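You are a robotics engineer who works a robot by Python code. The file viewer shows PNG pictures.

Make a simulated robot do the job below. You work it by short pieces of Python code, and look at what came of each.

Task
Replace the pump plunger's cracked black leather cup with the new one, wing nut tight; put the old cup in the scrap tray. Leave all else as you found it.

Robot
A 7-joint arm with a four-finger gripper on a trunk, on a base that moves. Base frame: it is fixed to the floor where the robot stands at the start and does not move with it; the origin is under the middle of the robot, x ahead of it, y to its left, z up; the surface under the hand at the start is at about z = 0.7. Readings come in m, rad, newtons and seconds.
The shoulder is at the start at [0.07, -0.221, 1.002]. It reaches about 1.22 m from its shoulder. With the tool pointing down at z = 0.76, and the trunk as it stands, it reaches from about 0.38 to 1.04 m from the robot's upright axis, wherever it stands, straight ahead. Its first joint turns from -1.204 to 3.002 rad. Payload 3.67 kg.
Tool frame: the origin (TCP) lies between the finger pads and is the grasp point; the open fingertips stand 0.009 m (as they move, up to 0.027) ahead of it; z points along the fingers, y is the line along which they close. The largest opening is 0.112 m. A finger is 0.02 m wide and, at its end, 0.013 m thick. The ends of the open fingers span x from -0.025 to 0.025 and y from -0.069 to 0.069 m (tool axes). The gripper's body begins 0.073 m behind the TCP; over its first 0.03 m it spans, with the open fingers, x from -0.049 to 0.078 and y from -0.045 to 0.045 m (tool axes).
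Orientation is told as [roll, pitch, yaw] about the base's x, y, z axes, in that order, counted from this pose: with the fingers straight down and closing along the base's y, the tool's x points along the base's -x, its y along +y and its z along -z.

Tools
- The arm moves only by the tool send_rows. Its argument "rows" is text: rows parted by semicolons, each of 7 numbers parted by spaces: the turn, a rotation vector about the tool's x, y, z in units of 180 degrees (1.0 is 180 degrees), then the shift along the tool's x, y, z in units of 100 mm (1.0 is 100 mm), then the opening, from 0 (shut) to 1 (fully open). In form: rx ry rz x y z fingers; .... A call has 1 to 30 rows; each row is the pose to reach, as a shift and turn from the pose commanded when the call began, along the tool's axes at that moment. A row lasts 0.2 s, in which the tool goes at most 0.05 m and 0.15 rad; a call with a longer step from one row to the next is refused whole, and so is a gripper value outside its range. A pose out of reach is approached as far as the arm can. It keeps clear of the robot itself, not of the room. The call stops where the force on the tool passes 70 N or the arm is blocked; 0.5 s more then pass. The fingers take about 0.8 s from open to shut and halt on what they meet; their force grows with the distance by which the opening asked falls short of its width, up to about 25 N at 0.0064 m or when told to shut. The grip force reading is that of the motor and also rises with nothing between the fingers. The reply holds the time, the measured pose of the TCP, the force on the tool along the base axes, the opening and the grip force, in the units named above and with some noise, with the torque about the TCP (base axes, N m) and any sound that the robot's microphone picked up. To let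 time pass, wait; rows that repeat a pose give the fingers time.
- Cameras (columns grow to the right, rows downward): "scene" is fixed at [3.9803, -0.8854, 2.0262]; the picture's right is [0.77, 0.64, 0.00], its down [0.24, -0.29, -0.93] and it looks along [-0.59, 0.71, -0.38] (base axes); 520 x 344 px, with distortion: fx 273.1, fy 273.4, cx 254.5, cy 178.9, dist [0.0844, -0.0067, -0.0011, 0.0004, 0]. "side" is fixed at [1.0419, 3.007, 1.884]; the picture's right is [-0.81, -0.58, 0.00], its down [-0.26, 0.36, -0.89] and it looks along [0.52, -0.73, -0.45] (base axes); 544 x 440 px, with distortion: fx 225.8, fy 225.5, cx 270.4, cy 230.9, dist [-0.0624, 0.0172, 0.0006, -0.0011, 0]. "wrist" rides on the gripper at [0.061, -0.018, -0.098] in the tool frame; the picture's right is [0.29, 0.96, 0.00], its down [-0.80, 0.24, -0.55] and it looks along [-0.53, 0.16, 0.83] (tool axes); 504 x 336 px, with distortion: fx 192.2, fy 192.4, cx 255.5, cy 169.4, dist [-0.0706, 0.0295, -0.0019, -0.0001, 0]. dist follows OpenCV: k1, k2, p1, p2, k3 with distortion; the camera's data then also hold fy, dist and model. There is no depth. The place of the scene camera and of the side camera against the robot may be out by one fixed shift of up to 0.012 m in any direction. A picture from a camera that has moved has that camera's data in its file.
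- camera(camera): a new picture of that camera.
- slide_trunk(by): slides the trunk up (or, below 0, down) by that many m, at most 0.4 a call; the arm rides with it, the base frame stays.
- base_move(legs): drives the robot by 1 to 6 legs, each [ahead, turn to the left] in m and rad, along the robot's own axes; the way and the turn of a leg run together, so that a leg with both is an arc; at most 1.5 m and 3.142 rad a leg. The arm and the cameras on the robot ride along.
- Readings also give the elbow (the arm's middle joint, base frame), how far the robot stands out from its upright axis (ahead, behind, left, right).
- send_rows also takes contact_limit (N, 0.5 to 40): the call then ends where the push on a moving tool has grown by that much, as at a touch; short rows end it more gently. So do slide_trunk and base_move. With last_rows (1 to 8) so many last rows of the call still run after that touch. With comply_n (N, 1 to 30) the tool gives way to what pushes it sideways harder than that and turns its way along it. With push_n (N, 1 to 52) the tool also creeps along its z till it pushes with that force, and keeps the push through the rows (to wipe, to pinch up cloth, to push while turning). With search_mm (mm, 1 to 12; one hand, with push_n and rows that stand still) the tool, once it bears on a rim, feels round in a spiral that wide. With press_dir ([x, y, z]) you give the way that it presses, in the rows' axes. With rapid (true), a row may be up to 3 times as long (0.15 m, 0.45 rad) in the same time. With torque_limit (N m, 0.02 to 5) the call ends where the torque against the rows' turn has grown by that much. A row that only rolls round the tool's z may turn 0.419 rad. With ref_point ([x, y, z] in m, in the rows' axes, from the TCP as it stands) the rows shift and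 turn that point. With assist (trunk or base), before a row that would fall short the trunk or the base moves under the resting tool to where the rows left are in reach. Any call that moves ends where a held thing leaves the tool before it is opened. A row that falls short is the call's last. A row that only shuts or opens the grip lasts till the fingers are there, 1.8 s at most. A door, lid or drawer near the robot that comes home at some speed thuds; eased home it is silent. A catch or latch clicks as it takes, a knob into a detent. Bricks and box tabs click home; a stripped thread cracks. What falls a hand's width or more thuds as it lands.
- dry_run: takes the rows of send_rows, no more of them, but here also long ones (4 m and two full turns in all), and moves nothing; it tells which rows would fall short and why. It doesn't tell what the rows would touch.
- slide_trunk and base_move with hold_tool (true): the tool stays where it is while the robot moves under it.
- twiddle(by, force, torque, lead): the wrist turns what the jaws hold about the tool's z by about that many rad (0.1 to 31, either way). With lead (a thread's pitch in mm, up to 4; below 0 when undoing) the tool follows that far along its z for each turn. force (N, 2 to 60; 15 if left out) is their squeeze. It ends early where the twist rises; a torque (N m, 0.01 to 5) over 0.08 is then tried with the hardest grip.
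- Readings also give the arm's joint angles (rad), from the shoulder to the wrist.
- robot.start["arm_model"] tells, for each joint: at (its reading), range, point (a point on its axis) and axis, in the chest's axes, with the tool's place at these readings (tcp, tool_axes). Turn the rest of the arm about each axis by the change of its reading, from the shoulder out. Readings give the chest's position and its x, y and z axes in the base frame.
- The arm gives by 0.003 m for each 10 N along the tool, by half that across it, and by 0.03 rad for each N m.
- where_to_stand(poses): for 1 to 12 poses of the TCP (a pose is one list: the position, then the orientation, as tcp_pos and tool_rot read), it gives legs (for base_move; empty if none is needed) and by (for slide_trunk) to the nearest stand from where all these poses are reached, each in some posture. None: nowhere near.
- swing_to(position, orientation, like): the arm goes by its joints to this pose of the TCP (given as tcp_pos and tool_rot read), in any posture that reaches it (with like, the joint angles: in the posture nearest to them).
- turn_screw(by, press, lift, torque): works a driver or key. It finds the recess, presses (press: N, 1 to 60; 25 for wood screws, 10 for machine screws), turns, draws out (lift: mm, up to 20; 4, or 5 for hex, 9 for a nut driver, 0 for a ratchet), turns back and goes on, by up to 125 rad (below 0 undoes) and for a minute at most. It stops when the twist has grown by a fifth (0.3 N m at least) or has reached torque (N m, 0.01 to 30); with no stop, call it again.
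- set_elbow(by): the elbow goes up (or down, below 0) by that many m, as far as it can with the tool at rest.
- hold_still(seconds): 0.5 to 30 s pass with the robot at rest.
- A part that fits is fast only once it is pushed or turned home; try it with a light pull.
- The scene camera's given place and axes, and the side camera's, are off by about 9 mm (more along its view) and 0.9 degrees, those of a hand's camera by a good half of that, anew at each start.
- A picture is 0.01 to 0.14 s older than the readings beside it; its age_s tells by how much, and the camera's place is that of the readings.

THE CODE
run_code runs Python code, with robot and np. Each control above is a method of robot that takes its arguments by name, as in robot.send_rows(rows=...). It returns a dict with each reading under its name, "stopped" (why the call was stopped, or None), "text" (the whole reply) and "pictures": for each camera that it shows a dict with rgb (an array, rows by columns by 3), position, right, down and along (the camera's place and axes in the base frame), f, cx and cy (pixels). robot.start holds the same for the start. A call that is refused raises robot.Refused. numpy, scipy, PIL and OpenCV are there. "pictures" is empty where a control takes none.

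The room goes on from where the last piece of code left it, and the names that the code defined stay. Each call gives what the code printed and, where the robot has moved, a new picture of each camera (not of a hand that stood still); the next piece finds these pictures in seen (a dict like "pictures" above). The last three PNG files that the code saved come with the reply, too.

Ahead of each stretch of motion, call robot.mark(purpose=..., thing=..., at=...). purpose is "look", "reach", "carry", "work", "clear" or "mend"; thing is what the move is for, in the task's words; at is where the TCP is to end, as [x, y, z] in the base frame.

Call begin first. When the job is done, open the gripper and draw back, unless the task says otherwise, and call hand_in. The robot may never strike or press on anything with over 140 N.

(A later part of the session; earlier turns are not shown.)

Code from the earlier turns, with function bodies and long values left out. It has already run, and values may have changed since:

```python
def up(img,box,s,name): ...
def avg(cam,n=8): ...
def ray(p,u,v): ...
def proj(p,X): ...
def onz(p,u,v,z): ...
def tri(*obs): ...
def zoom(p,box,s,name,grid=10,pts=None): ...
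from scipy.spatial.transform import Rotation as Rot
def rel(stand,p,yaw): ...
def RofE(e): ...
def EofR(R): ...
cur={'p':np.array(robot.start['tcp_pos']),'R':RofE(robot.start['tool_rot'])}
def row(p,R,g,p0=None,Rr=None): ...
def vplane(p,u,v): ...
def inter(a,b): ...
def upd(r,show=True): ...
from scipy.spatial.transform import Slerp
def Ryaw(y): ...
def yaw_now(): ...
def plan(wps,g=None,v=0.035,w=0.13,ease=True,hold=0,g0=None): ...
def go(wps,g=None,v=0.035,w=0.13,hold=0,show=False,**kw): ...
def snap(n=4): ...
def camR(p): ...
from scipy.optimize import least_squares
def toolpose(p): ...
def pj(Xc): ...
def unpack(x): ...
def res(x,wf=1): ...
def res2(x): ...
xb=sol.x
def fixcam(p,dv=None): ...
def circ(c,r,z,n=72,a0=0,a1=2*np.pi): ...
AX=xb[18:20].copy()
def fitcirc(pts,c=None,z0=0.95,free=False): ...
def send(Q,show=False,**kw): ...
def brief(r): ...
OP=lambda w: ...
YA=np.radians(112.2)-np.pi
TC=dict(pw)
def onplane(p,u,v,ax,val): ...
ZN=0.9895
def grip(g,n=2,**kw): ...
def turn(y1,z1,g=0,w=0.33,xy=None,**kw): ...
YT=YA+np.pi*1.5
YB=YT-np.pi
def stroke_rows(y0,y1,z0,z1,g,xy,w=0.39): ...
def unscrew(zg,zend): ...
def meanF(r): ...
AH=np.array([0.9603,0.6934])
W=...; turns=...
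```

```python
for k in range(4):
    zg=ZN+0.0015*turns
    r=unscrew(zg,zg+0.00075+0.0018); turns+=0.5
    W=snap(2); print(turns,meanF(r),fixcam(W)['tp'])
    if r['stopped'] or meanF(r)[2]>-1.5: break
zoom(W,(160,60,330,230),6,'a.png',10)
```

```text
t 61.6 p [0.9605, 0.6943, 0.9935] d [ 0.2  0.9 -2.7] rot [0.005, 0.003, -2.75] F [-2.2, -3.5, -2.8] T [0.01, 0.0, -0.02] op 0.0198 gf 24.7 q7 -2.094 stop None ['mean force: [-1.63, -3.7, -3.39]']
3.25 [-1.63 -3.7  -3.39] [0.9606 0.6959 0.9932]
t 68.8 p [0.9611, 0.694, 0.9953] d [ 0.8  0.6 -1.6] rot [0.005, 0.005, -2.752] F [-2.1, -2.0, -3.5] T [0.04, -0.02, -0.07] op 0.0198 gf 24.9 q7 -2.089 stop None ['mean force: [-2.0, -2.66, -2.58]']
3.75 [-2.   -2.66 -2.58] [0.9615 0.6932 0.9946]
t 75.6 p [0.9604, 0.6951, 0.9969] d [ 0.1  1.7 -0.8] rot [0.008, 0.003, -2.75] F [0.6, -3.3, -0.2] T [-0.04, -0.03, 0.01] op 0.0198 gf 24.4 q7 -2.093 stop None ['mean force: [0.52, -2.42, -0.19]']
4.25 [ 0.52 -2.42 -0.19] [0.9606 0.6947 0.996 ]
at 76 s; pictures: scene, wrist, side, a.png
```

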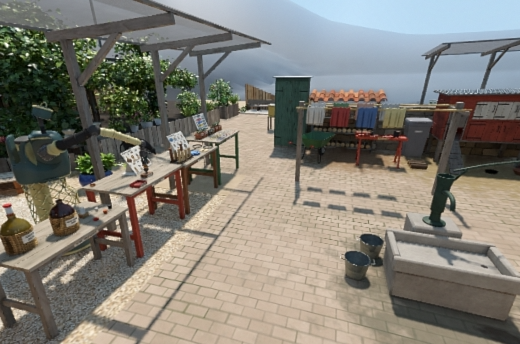

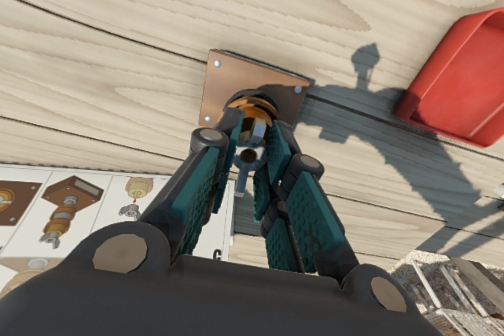

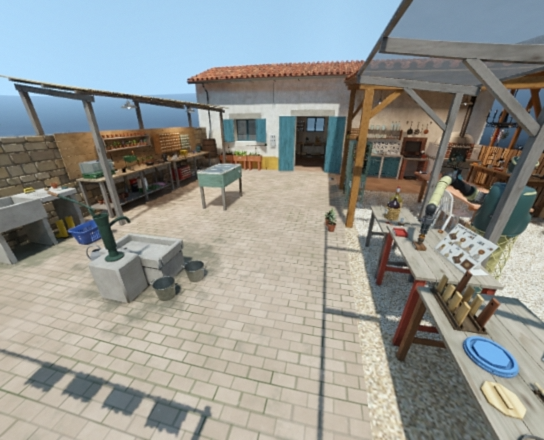

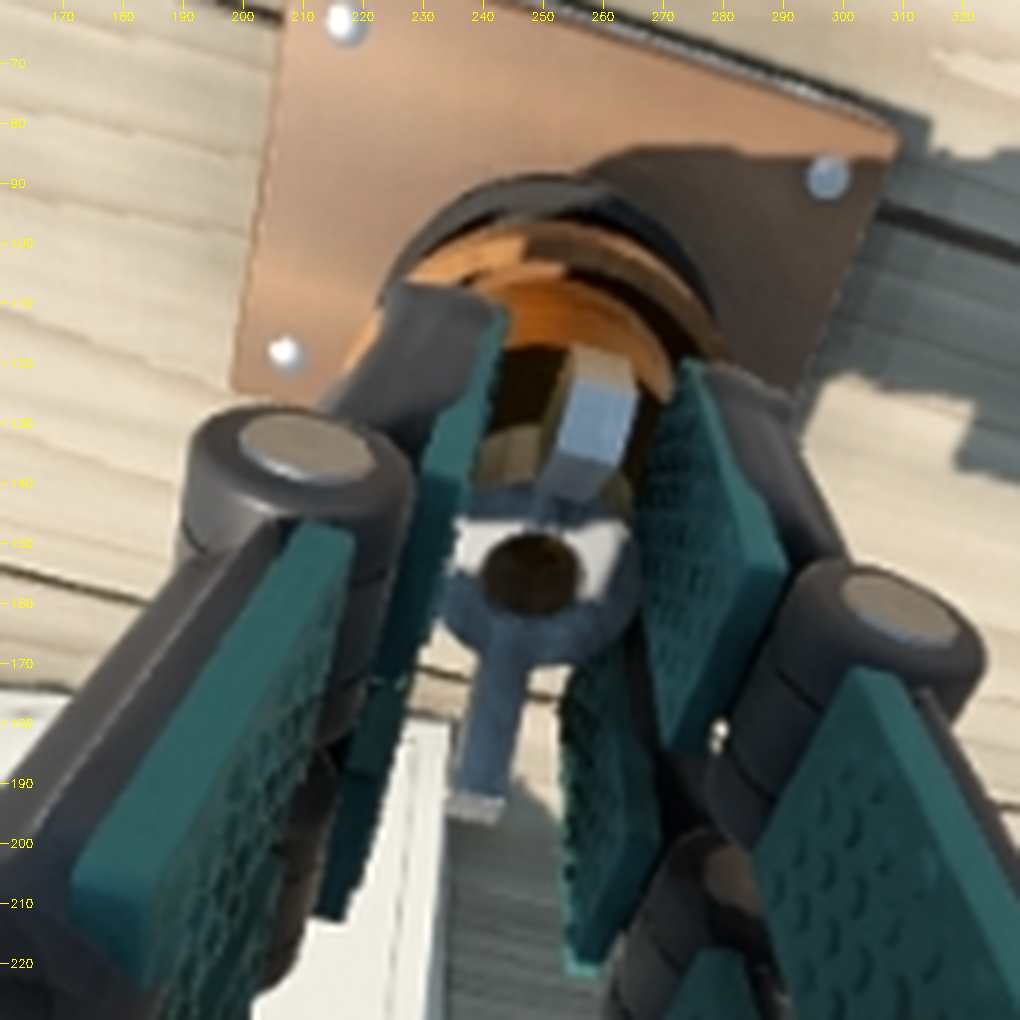

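```python
robot.mark(purpose='carry',thing='wing nut',at=[0.985,0.55,0.855])
r=go([(AH[0],AH[1],1.018,YT,0)],v=0.005,contact_limit=7)
W7=snap(4); V7=fixcam(W7); zoom(W7,(160,60,330,230),6,'a.png',10)
```

```text
t 77.6 p [0.9592, 0.6951, 1.0147] d [0. 0. 0.] rot [0.007, 0.006, -2.754] F [0.2, 1.3, -1.2] T [0.02, -0.05, -0.01] op 0.0059 gf 25.1 q7 -2.091 stop stopped in row 6: the force on the tool changed by as much as was asked; the commanded pose now lies on the row's line, as far along as the tool got []
at 78 s; pictures: scene, wrist, side, a.png
```

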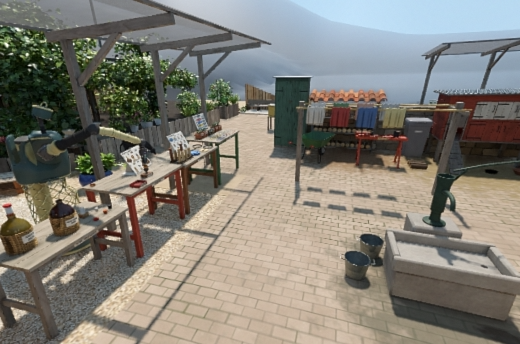

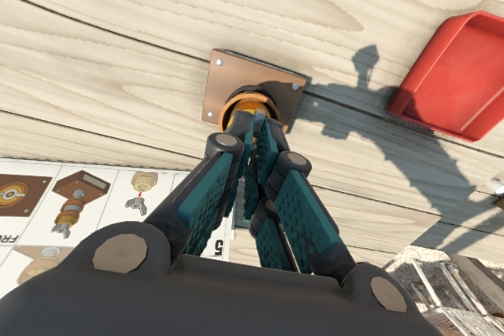

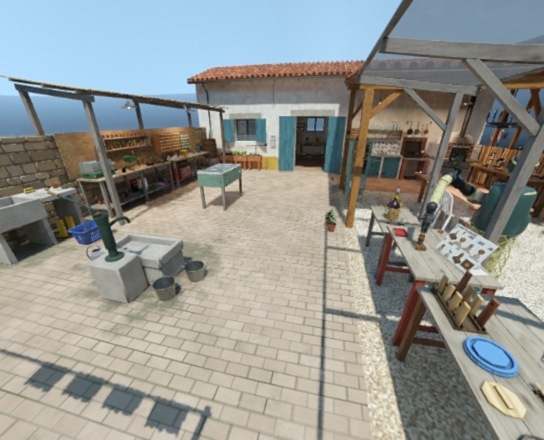

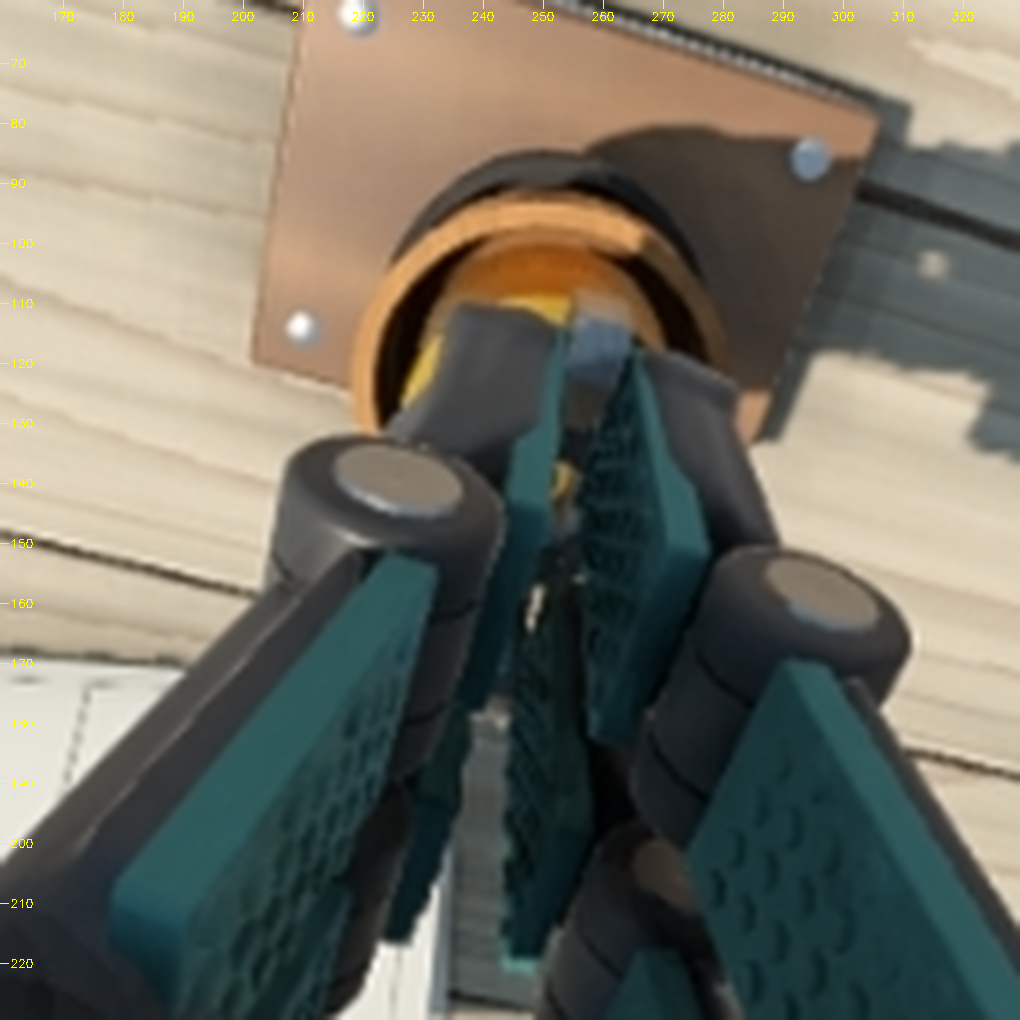

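```python
print(cur['r']['text']); print(V7['tp'])
for nm,(u,v) in dict(tip=(259.8,112),top=(258.5,122.5),mid=(259.3,117)).items():
    for z in (0.984,0.988,0.992,0.996):
        X=onz(V7,u,v,z); print(nm,z,round(np.linalg.norm(X[:2]-AX),4))
Vp=fixcam(W)
for nm,(u,v) in dict(tip=(260,124.5),top=(258,136.5),mid=(259,130)).items():
    for z in (0.984,0.988,0.992,0.996):
        X=onz(Vp,u,v,z); print('prev',nm,z,round(np.linalg.norm(X[:2]-AX),4))
zoom(W7,(225,95,285,200),11,'a.png',5)
```

```text
clock: 77.6
tcp_pos: [0.9592, 0.6951, 1.0147]
tool_rot: [0.007, 0.006, -2.754]
contact_force: [0.2, 1.3, -1.2]
torque: [0.02, -0.05, -0.01]
opening: 0.0059
gripper_force: 25.1
joint angles: [2.119, 0.314, 0.422, 1.18, -0.606, -1.086, -2.091]
elbow: [0.8766, 0.2633, 1.4353]
joints allow a turn about the tool's z of: [5.934, -1.047]
trunk travel left (down, up): [-0.651, 0.189]
robot x, y, heading: [0.3343, -0.0564, 1.156]
stands out: [1.021, 0.28, 0.3, 0.456]
chest position: [0.3339, -0.0562, 1.2022]
chest axes: [[0.4041, 0.9147, -0.0003], [-0.9147, 0.4041, 0.0005], [0.0006, 0.0, 1.0]]
stopped in row 6: the force on the tool changed by as much as was asked; the commanded pose now lies on the row's line, as far along as the tool got
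[0.9602 0.6933 1.0134]
tip 0.984 0.0254
tip 0.988 0.0266
tip 0.992 0.0277
tip 0.996 0.0288
top 0.984 0.0184
top 0.988 0.0197
top 0.992 0.021
top 0.996 0.0224
mid 0.984 0.0221
mid 0.988 0.0234
mid 0.992 0.0246
mid 0.996 0.0258
prev tip 0.984 0.0242
prev tip 0.988 0.0256
prev tip 0.992 0.027
prev tip 0.996 0.0284
prev top 0.984 0.0165
prev top 0.988 0.0182
prev top 0.992 0.0199
prev top 0.996 0.0216
prev mid 0.984 0.0207
prev mid 0.988 0.0222
prev mid 0.992 0.0238
prev mid 0.996 0.0253
at 78 s; pictures: a.png
```

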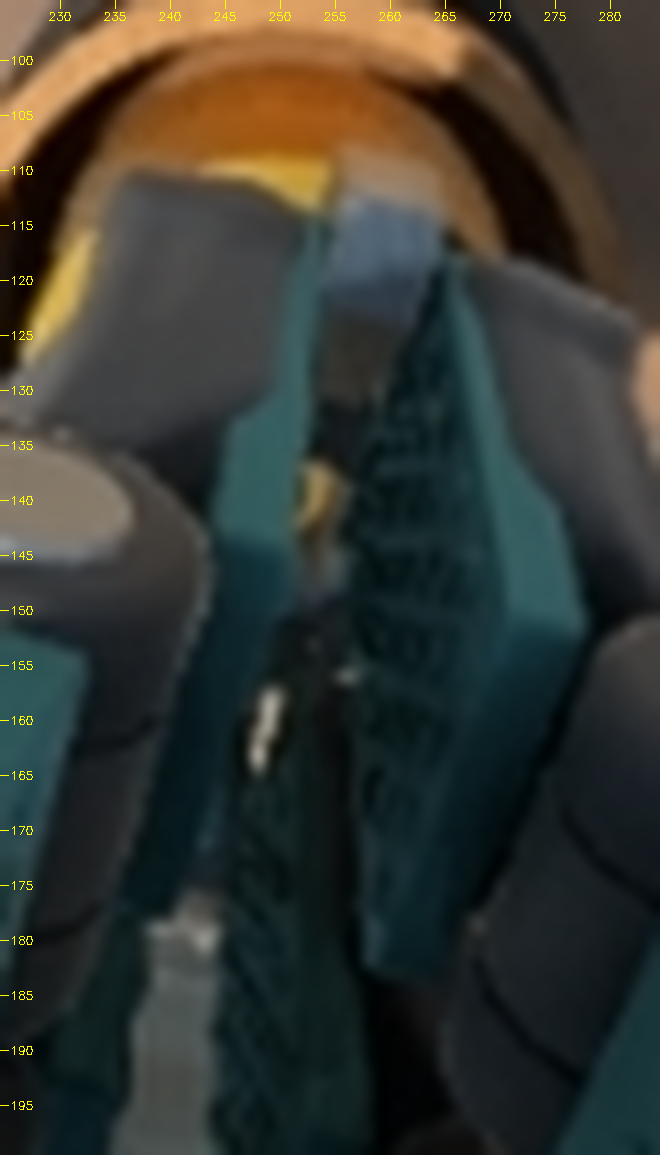

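```python
robot.mark(purpose='mend',thing='wing nut',at=[AH[0],AH[1],0.996])
cur['p']=np.array([AH[0],AH[1],1.0142]); cur['R']=Ryaw(YT); cur['yaw']=YT
zg=ZN+0.0015*turns
r=unscrew(zg,zg+0.00075+0.0022); turns+=0.5
W=snap(2); print(turns,meanF(r),fixcam(W)['tp'])
robot.mark(purpose='work',thing='wing nut',at=[AH[0],AH[1],1.003])
zoom(W,(160,60,330,230),6,'a.png',10)
Vp=fixcam(W); print('hub centre guess',onplane(TC,248,155,0,0.0))
```

```text
Traceback (most recent call last):
  File "code25", line 5, in <module>
    r=unscrew(zg,zg+0.00075+0.0022); turns+=0.5
  File "code20", line 11, in unscrew
    return send(Q)
  File "code16", line 10, in send
    r=robot.send_rows(rows=rows,**kw); cur['gc']=part[-1][4]; cur['r']=r
Refused: row 3 steps farther than a row can; nothing moved
at 78 s; pictures: scene, wrist, side
```

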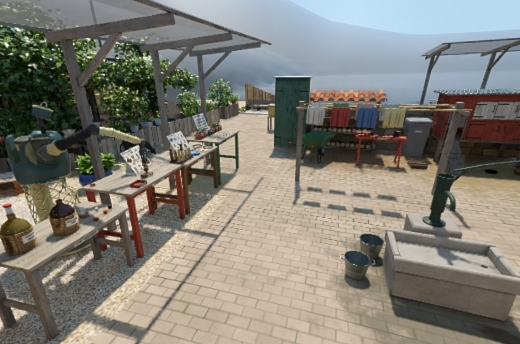

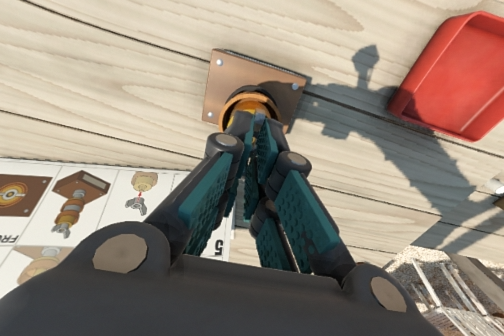

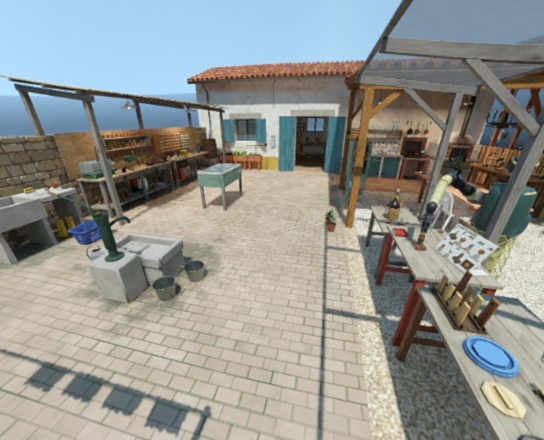

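```python
def unscrew(zg,zend):
    p=cur['p']; G=OP(0.066); Q=[[p[0],p[1],p[2],YT,G]]; y=YT; z=p[2]
    if abs(z-zg)>0.004:
        Q+=[[AH[0],AH[1],(z+zg)/2,YT-0.1,G],[AH[0],AH[1],zg,YT-0.24,G]]; y=YT-0.24; z=zg
    Q+=stroke_rows(y,YB,z,zg,G,AH)+[[AH[0],AH[1],zg,YB,0]]+stroke_rows(YB,YT,zg,zend,0,AH)+[[AH[0],AH[1],zend,YT,0]]*2
    return send(Q)
robot.mark(purpose='mend',thing='wing nut',at=[AH[0],AH[1],0.996])
zg=ZN+0.0015*turns
r=unscrew(zg,zg+0.00075+0.0022); turns+=0.5
W=snap(2); print(turns,meanF(r),fixcam(W)['tp'])
robot.mark(purpose='work',thing='wing nut',at=[AH[0],AH[1],1.003])
zoom(W,(160,60,330,230),6,'a.png',10)
```

```text
t 83.8 p [0.9581, 0.6956, 0.9992] d [0. 0. 0.] rot [0.009, 0.081, 2.551] F [-1.5, 1.4, -0.7] T [-0.02, -0.09, 0.01] op 0.0202 gf 25.0 q7 -1.25 stop stopped in row 23: the force on the tool passed its limit at 80 N (the readings are from after the stop); the commanded pose is now the measured one []
4.75 [-1.5  1.4 -0.7] [0.9585 0.6955 0.9981]
at 84 s; hardest force stop 80 N; pictures: scene, wrist, side, a.png
```

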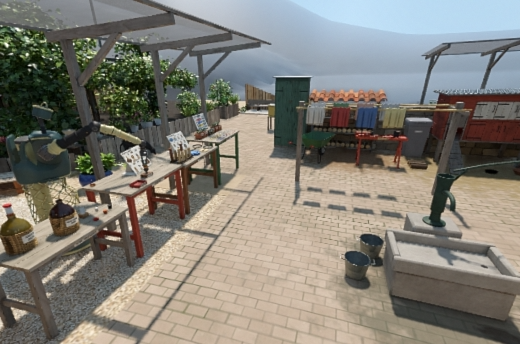

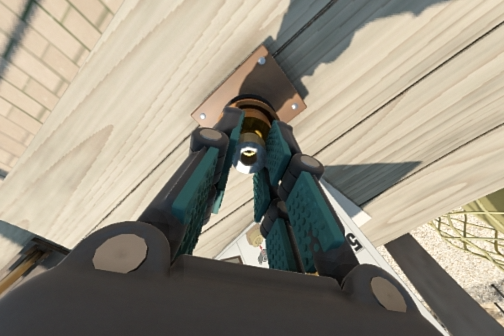

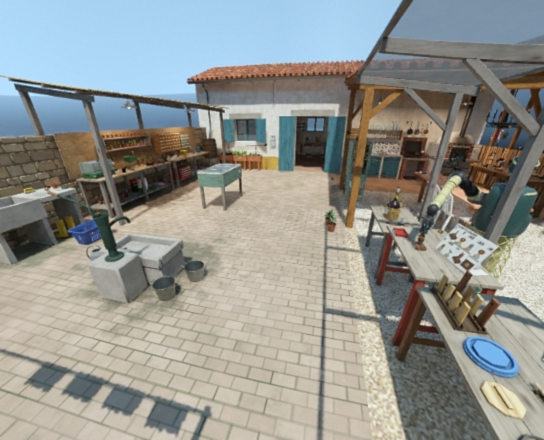

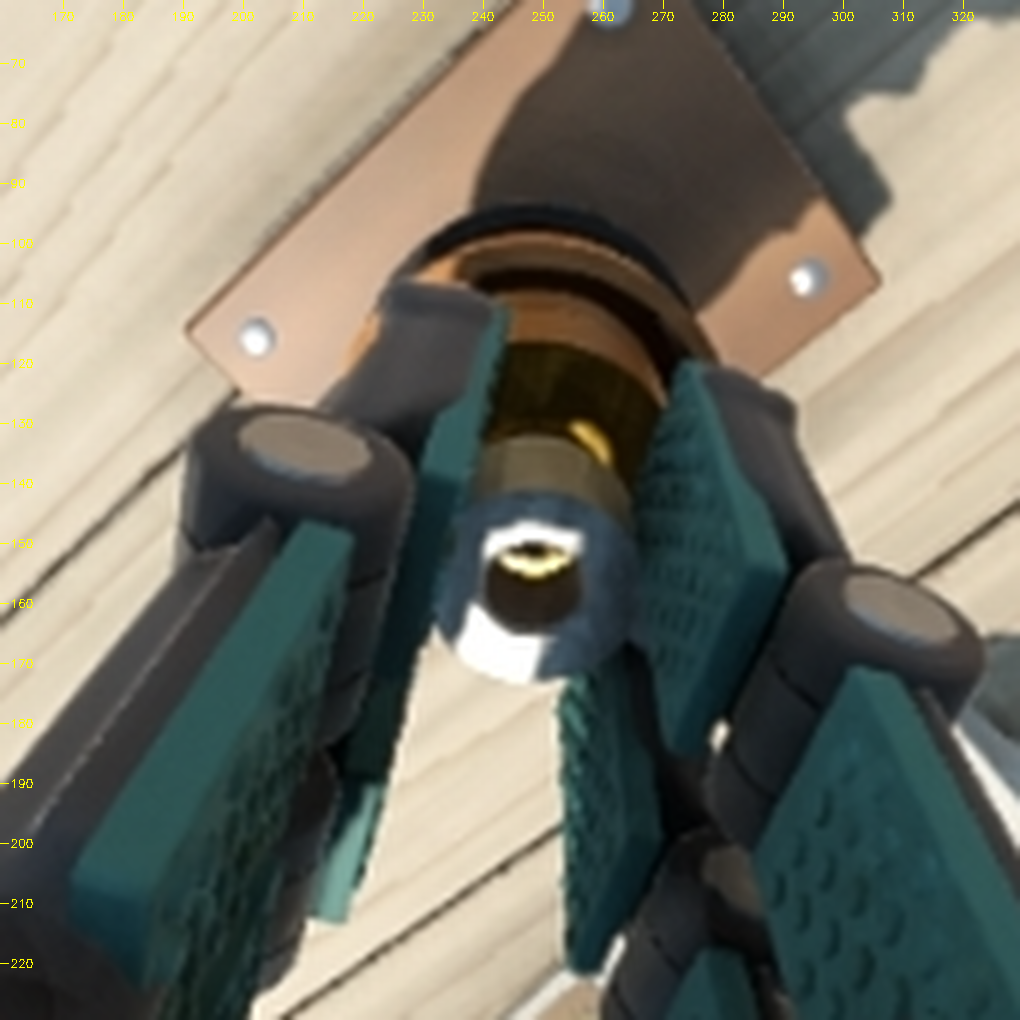

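```python
print(cur['r']['text'])
W8=snap(12)
g=(255*(W8['rgb']/255.)**0.5).astype(np.uint8)
zoom(g,(195,100,315,235),9,'a.png',5)
zoom(W8,(0,0,504,336),2.6,'b.png',20)
D=avg('side',6); zoom(D,(395,190,465,260),14,'c.png',10)
```

```text
clock: 83.8
tcp_pos: [0.9581, 0.6956, 0.9992]
tool_rot: [0.009, 0.081, 2.551]
contact_force: [-1.5, 1.4, -0.7]
torque: [-0.02, -0.09, 0.01]
opening: 0.0202
gripper_force: 25.0
joint angles: [2.136, 0.134, 0.162, 1.155, -0.332, -1.035, -1.25]
elbow: [0.8085, 0.3064, 1.4494]
joints allow a turn about the tool's z of: [4.887, -2.094]
trunk travel left (down, up): [-0.65, 0.19]
robot x, y, heading: [0.3343, -0.0566, 1.149]
stands out: [1.006, 0.28, 0.3, 0.349]
chest position: [0.3301, -0.0555, 1.2025]
chest axes: [[0.4103, 0.912, -0.0006], [-0.912, 0.4103, -0.004], [-0.0034, 0.0022, 1.0]]
stops so far: 1, the hardest at 80 N
stopped in row 23: the force on the tool passed its limit at 80 N (the readings are from after the stop); the commanded pose is now the measured one
at 84 s; pictures: a.png, b.png, c.png
```

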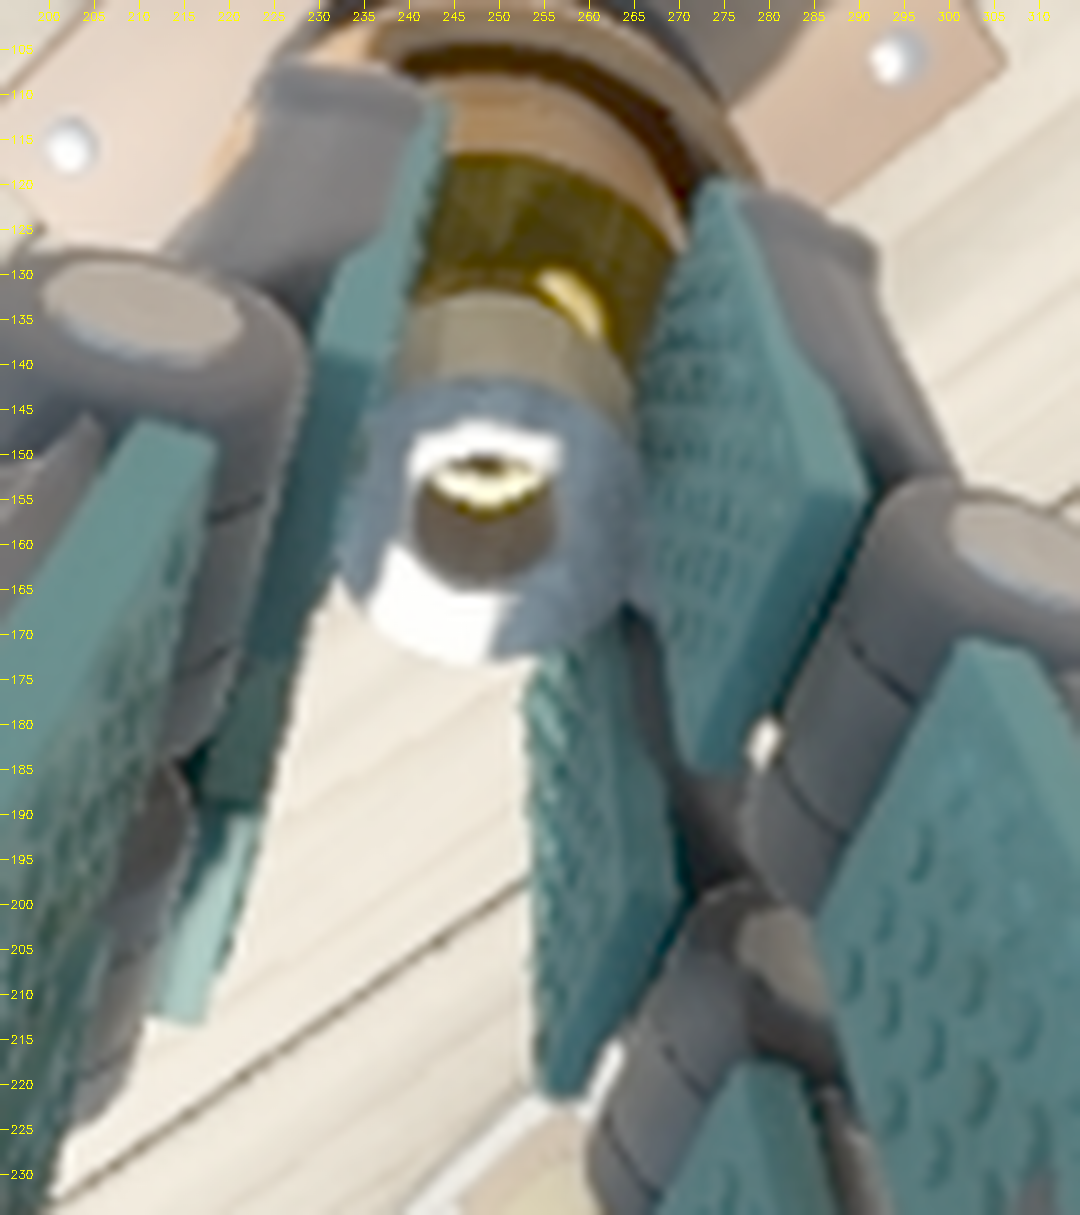

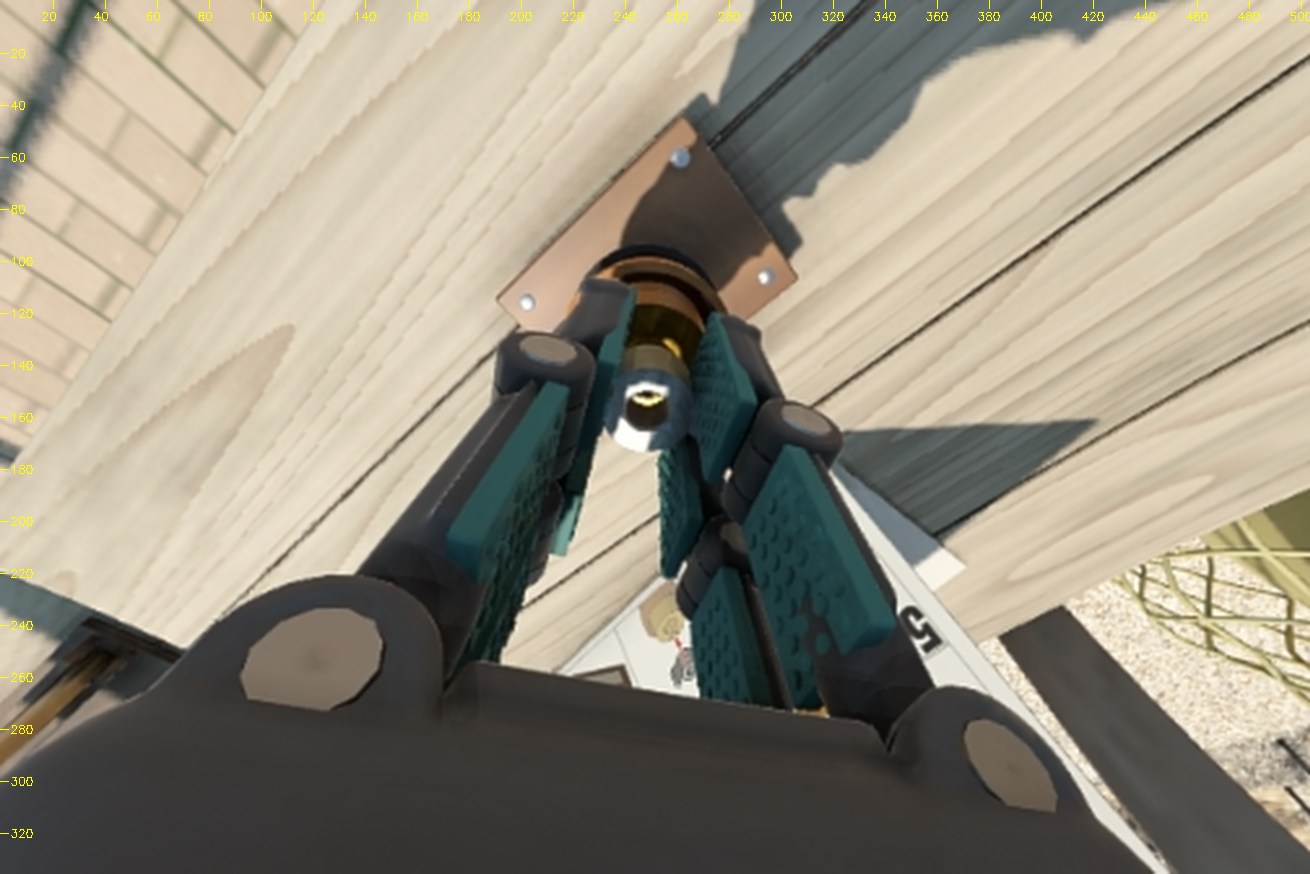

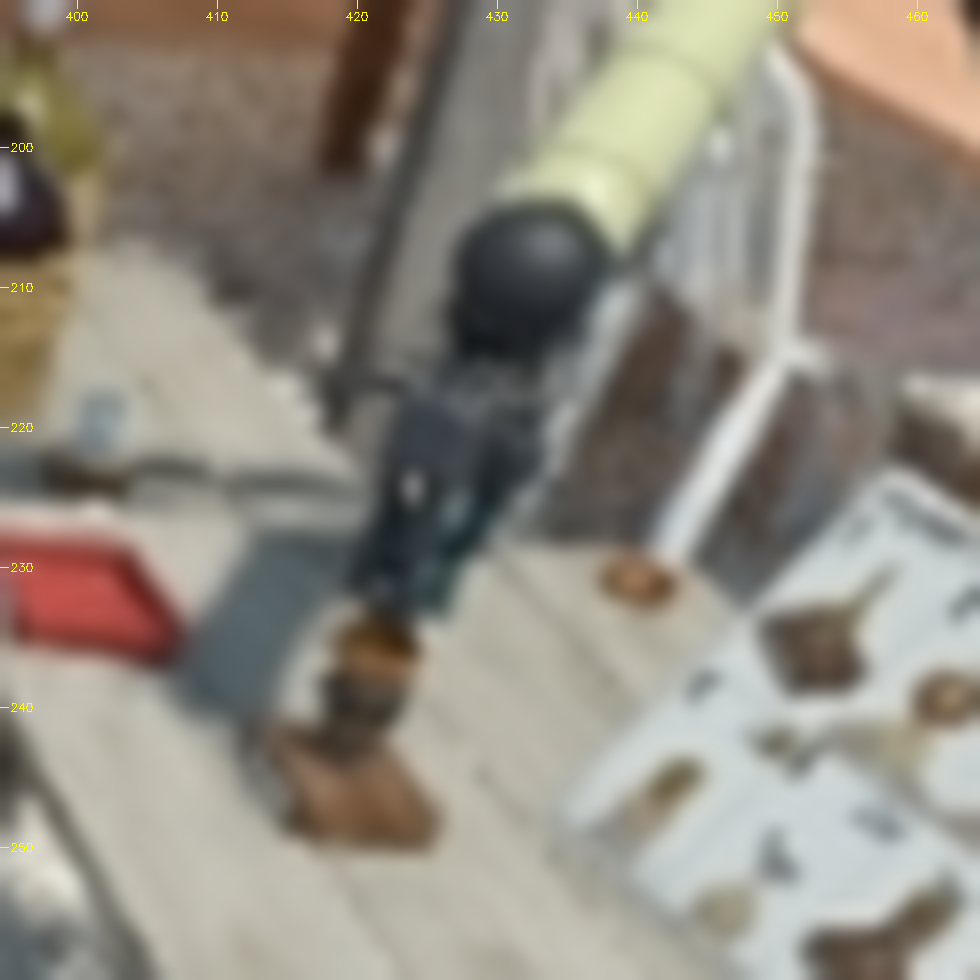

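```python
SCR=xb[6:18].reshape(4,3).copy()
V8=fixcam(W8); print(proj(V8,SCR))
def reloc(p,sp,extra=()):
    """tool pose from screw pixels {index:(u,v)}, with the reading as prior"""
    def f(d):
        q=fixcam(p,d); out=[]
        for i,uv in sp.items(): out+=list(proj(q,SCR[i])[0]-uv)
        for X,uv in extra: out+=list(proj(q,X)[0]-uv)
        return np.r_[np.array(out)/0.2,d[:3]/0.003,d[3:]/0.002]
    s=least_squares(f,np.zeros(6),x_scale=0.001); print('reloc',np.round(s.x,4),np.round(s.fun[:-6]*.2,2)); return fixcam(p,s.x)
V8=reloc(W8,{0:(293.5,106),1:(261,60.3),3:(202.2,116)})
print(V8['tp'],EofR(V8['tR']))
for z in (0.978,0.981,0.984,0.987): print(z,onz(V8,248.3,157.3,z)[:2]-AX, onz(V8,248.3,150.5,z-0.008)[:2]-AX)
print(robot.hold_still.__doc__)
```

```text
[[294.2702 106.2451]
 [261.9554  60.3451]
 [237.6662 151.8036]
 [202.6586 115.6652]]
reloc [-0.0007  0.0001 -0.0035 -0.0001 -0.0007  0.0004] [ 0.05  0.08  0.04  0.08 -0.08 -0.17]
[0.9584 0.6948 0.9985] [0.01   0.0837 2.5494]
0.978 [-0.0051  0.0016] [-0.0035  0.0011]
0.981 [-0.0037  0.0012] [-0.0022  0.0007]
0.984 [-0.0023  0.0008] [-0.001   0.0003]
0.987 [-0.0009  0.0003] [ 0.0003 -0.0001]
None
at 84 s; pictures: none, as the robot has not moved
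```

```python
r=cur['r']; p0=np.array(r['tcp_pos']); Ra=RofE(r['tool_rot']); Rb=Ryaw(2.551)
piv=p0+Ra@np.array([0,0,0.029]); rows=[]
for s in (0.25,0.5,0.75,1,1):
    R=Slerp([0,1],Rot.from_matrix([Ra,Rb]))(s).as_matrix(); p=piv+np.array([0,0,0.006*s])-R@np.array([0,0,0.029])
    rows.append(row(p,R,0,p0,Ra))
robot.mark(purpose='mend',thing='wing nut',at=list(p))
r=robot.send_rows(rows=';'.join(rows),contact_limit=6); cur.update(p=p,R=Rb,yaw=2.551,r=r,gc=0); brief(r)
W9=snap(8); g=(255*(W9['rgb']/255.)**0.6).astype(np.uint8); zoom(g,(185,50,315,200),8,'a.png',5); print(fixcam(W9)['tp'],EofR(fixcam(W9)['tR']))
```

```text
t 84.6 p [0.9611, 0.6945, 1.0002] d [ 1.2  0.4 -5.1] rot [0.007, 0.065, 2.563] F [0.0, -1.3, -0.2] T [-0.01, -0.03, 0.01] op 0.0202 gf 24.8 q7 -1.264 stop stopped in row 2: the force on the tool changed by as much as was asked; the commanded pose now lies on the row's line, as far along as the tool got []
[0.9598 0.6945 0.9983] [0.0081 0.0666 2.5621]
at 85 s; pictures: scene, wrist, side, a.png
```

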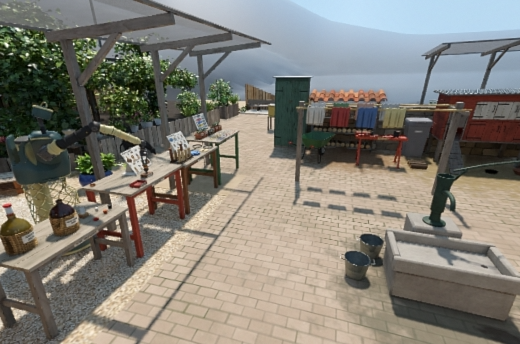

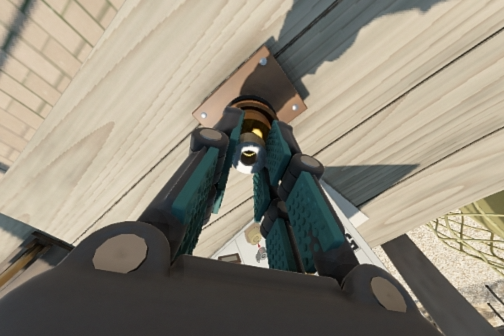

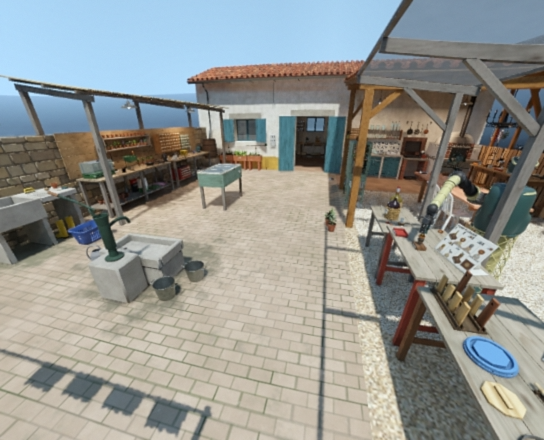

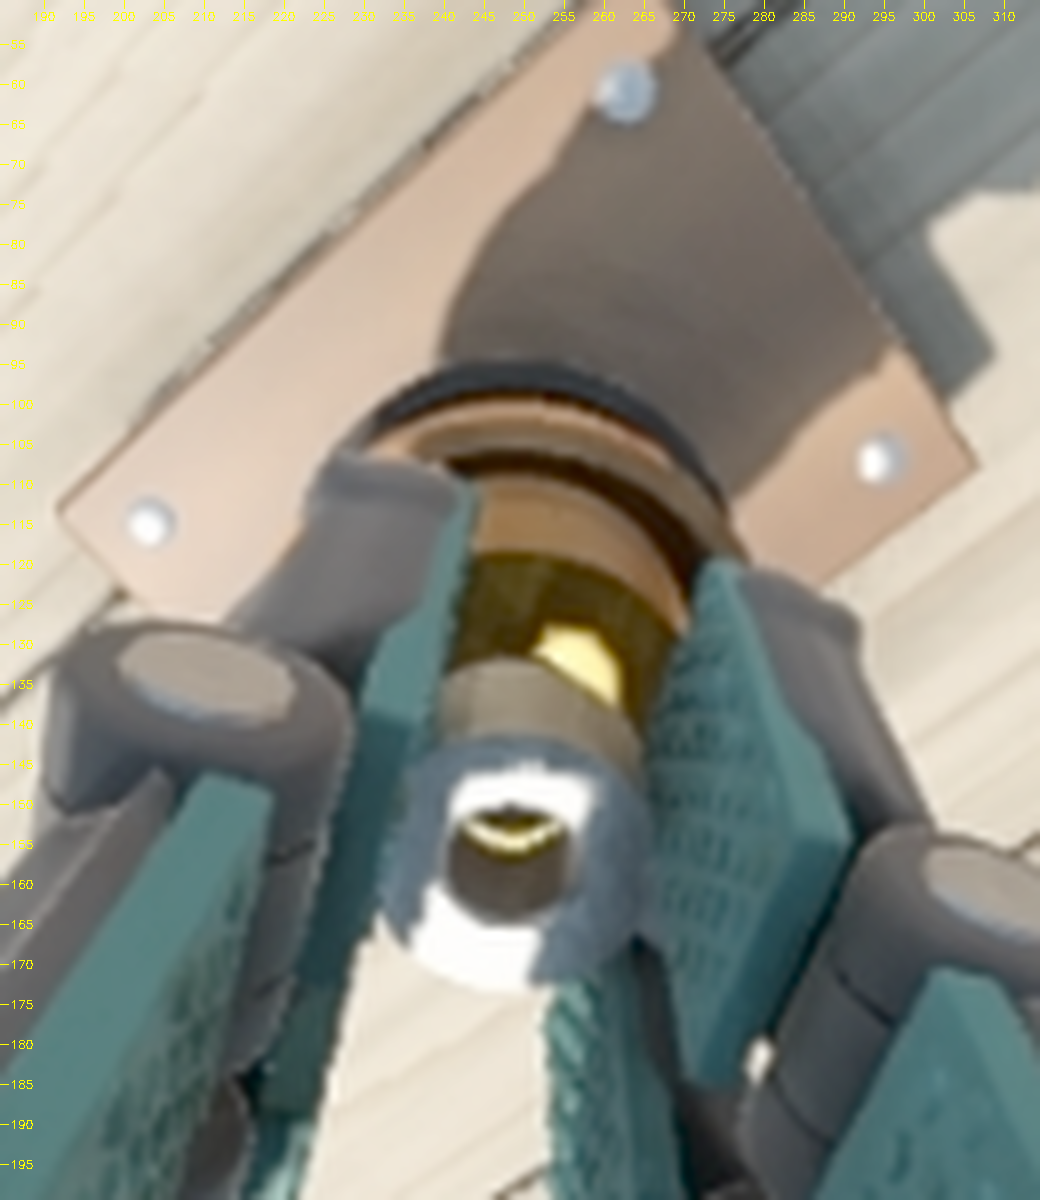

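```python
print(cur['r']['text'])
robot.mark(purpose='carry',thing='wing nut',at=[0.985,0.55,0.855])
r=robot.send_rows(rows=';'.join('0 0 0 0 0 %.3f 0'%(-0.02*k) for k in range(1,5)),contact_limit=8)
V=fixcam(snap(1)); cur.update(p=(np.array(r['tcp_pos'])+V['tp'])/2,R=RofE(r['tool_rot']),yaw=2.56,r=r); brief(r)
W9=snap(8); g=(255*(W9['rgb']/255.)**0.6).astype(np.uint8); zoom(g,(185,50,315,200),8,'a.png',5); print(fixcam(W9)['tp'],EofR(fixcam(W9)['tR']))
```

```text
clock: 84.6
tcp_pos: [0.9611, 0.6945, 1.0002]
tool_rot: [0.007, 0.065, 2.563]
contact_force: [0.0, -1.3, -0.2]
torque: [-0.01, -0.03, 0.01]
opening: 0.0202
gripper_force: 24.8
joint angles: [2.14, 0.14, 0.169, 1.157, -0.33, -1.031, -1.264]
elbow: [0.8097, 0.3007, 1.4478]
joints allow a turn about the tool's z of: [4.887, -2.094]
trunk travel left (down, up): [-0.65, 0.19]
robot x, y, heading: [0.3342, -0.0568, 1.147]
stands out: [1.006, 0.28, 0.3, 0.359]
chest position: [0.3342, -0.0565, 1.2019]
chest axes: [[0.4114, 0.9115, -0.0006], [-0.9115, 0.4114, 0.0003], [0.0005, 0.0004, 1.0]]
stops so far: 1, the hardest at 80 N
stopped in row 2: the force on the tool changed by as much as was asked; the commanded pose now lies on the row's line, as far along as the tool got
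t 86.3 p [0.9595, 0.6948, 1.0108] d [-0.8  0.2  1. ] rot [0.0, 0.05, 2.56] F [-0.5, -0.1, -0.8] T [0.0, 0.03, -0.02] op 0.0202 gf 24.9 q7 -1.269 stop None []
[0.9611 0.6945 1.0088] [0.0023 0.05   2.5616]
at 86 s; pictures: scene, wrist, side, a.png
```

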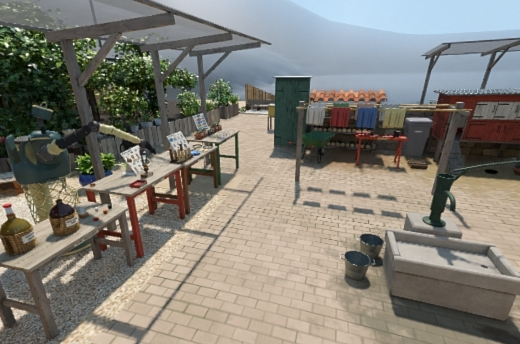

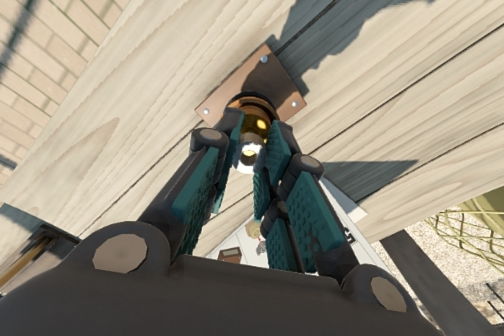

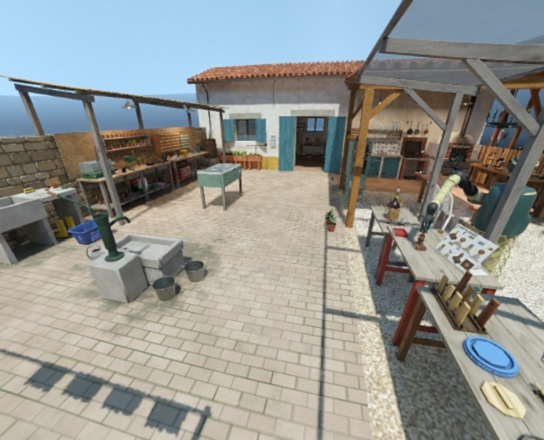

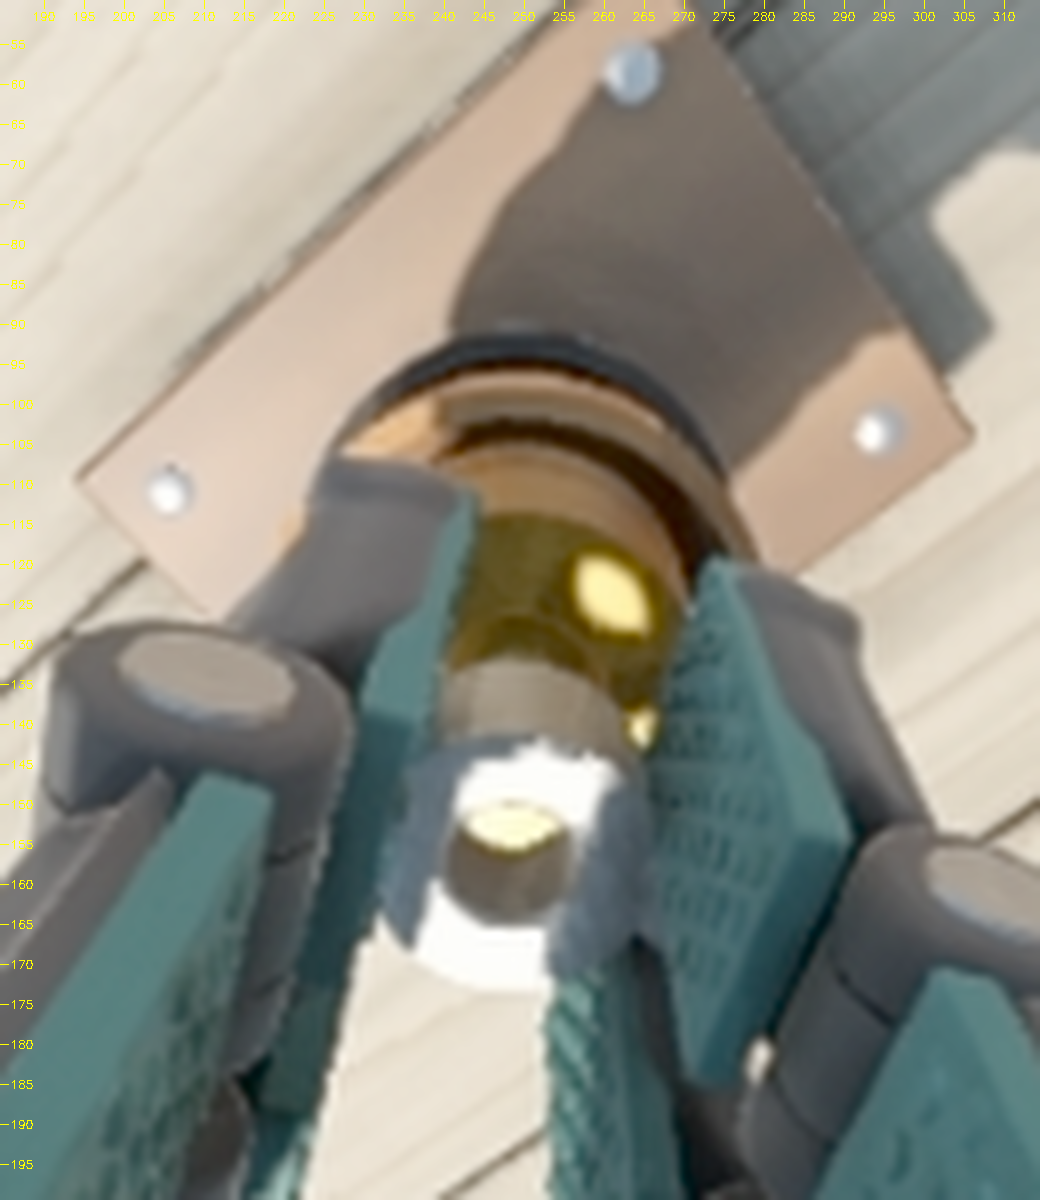

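```python
def tiltpath(Q,Rs,nrows):
    """rows for Q, with the present tilt fading out over the first nrows"""
    y0=EofR(Rs)[2]; E=Ryaw(y0).T@Rs; rv=Rot.from_matrix(E).as_rotvec(); rows=[]
    for i,q in enumerate(Q):
        s=max(0,1-(i+1)/nrows); rows.append(row(q[:3],Ryaw(q[3])@Rot.from_rotvec(rv*s).as_matrix(),q[4]))
    return ';'.join(rows)
cur['R']=RofE([0.001,0.05,2.561]); cur['p']=np.array([0.9603,0.6946,1.0095]); cur['gc']=0
PN=np.array([1.02,0.45])
robot.mark(purpose='carry',thing='wing nut',at=[PN[0],PN[1],0.851])
Q=plan([(0.963,0.685,1.03,2.54,0),(0.985,0.58,1.0,2.3,0),(1.016,0.465,0.92,2.03,0),(PN[0],PN[1],0.872,2.0,0)],v=0.035,w=0.11)
r=robot.send_rows(rows=tiltpath(Q,cur['R'],4)); cur.update(p=np.array(Q[-1][:3]),R=Ryaw(2.0),yaw=2.0,r=r); brief(r)
W10=snap(4); zoom(W10,(0,0,504,336),2.6,'a.png',20)
V10=fixcam(W10); print(V10['tp'],EofR(V10['tR']))
```

```text
t 89.0 p [1.0204, 0.4475, 0.8748] d [ 0.4 -2.5  2.8] rot [0.003, 0.002, 2.006] F [0.4, 0.6, -1.3] T [0.0, 0.04, 0.02] op 0.0202 gf 24.7 q7 -0.932 stop None []
[1.021  0.4479 0.8732] [0.0041 0.0019 2.0075]
at 89 s; pictures: scene, wrist, side, a.png
```

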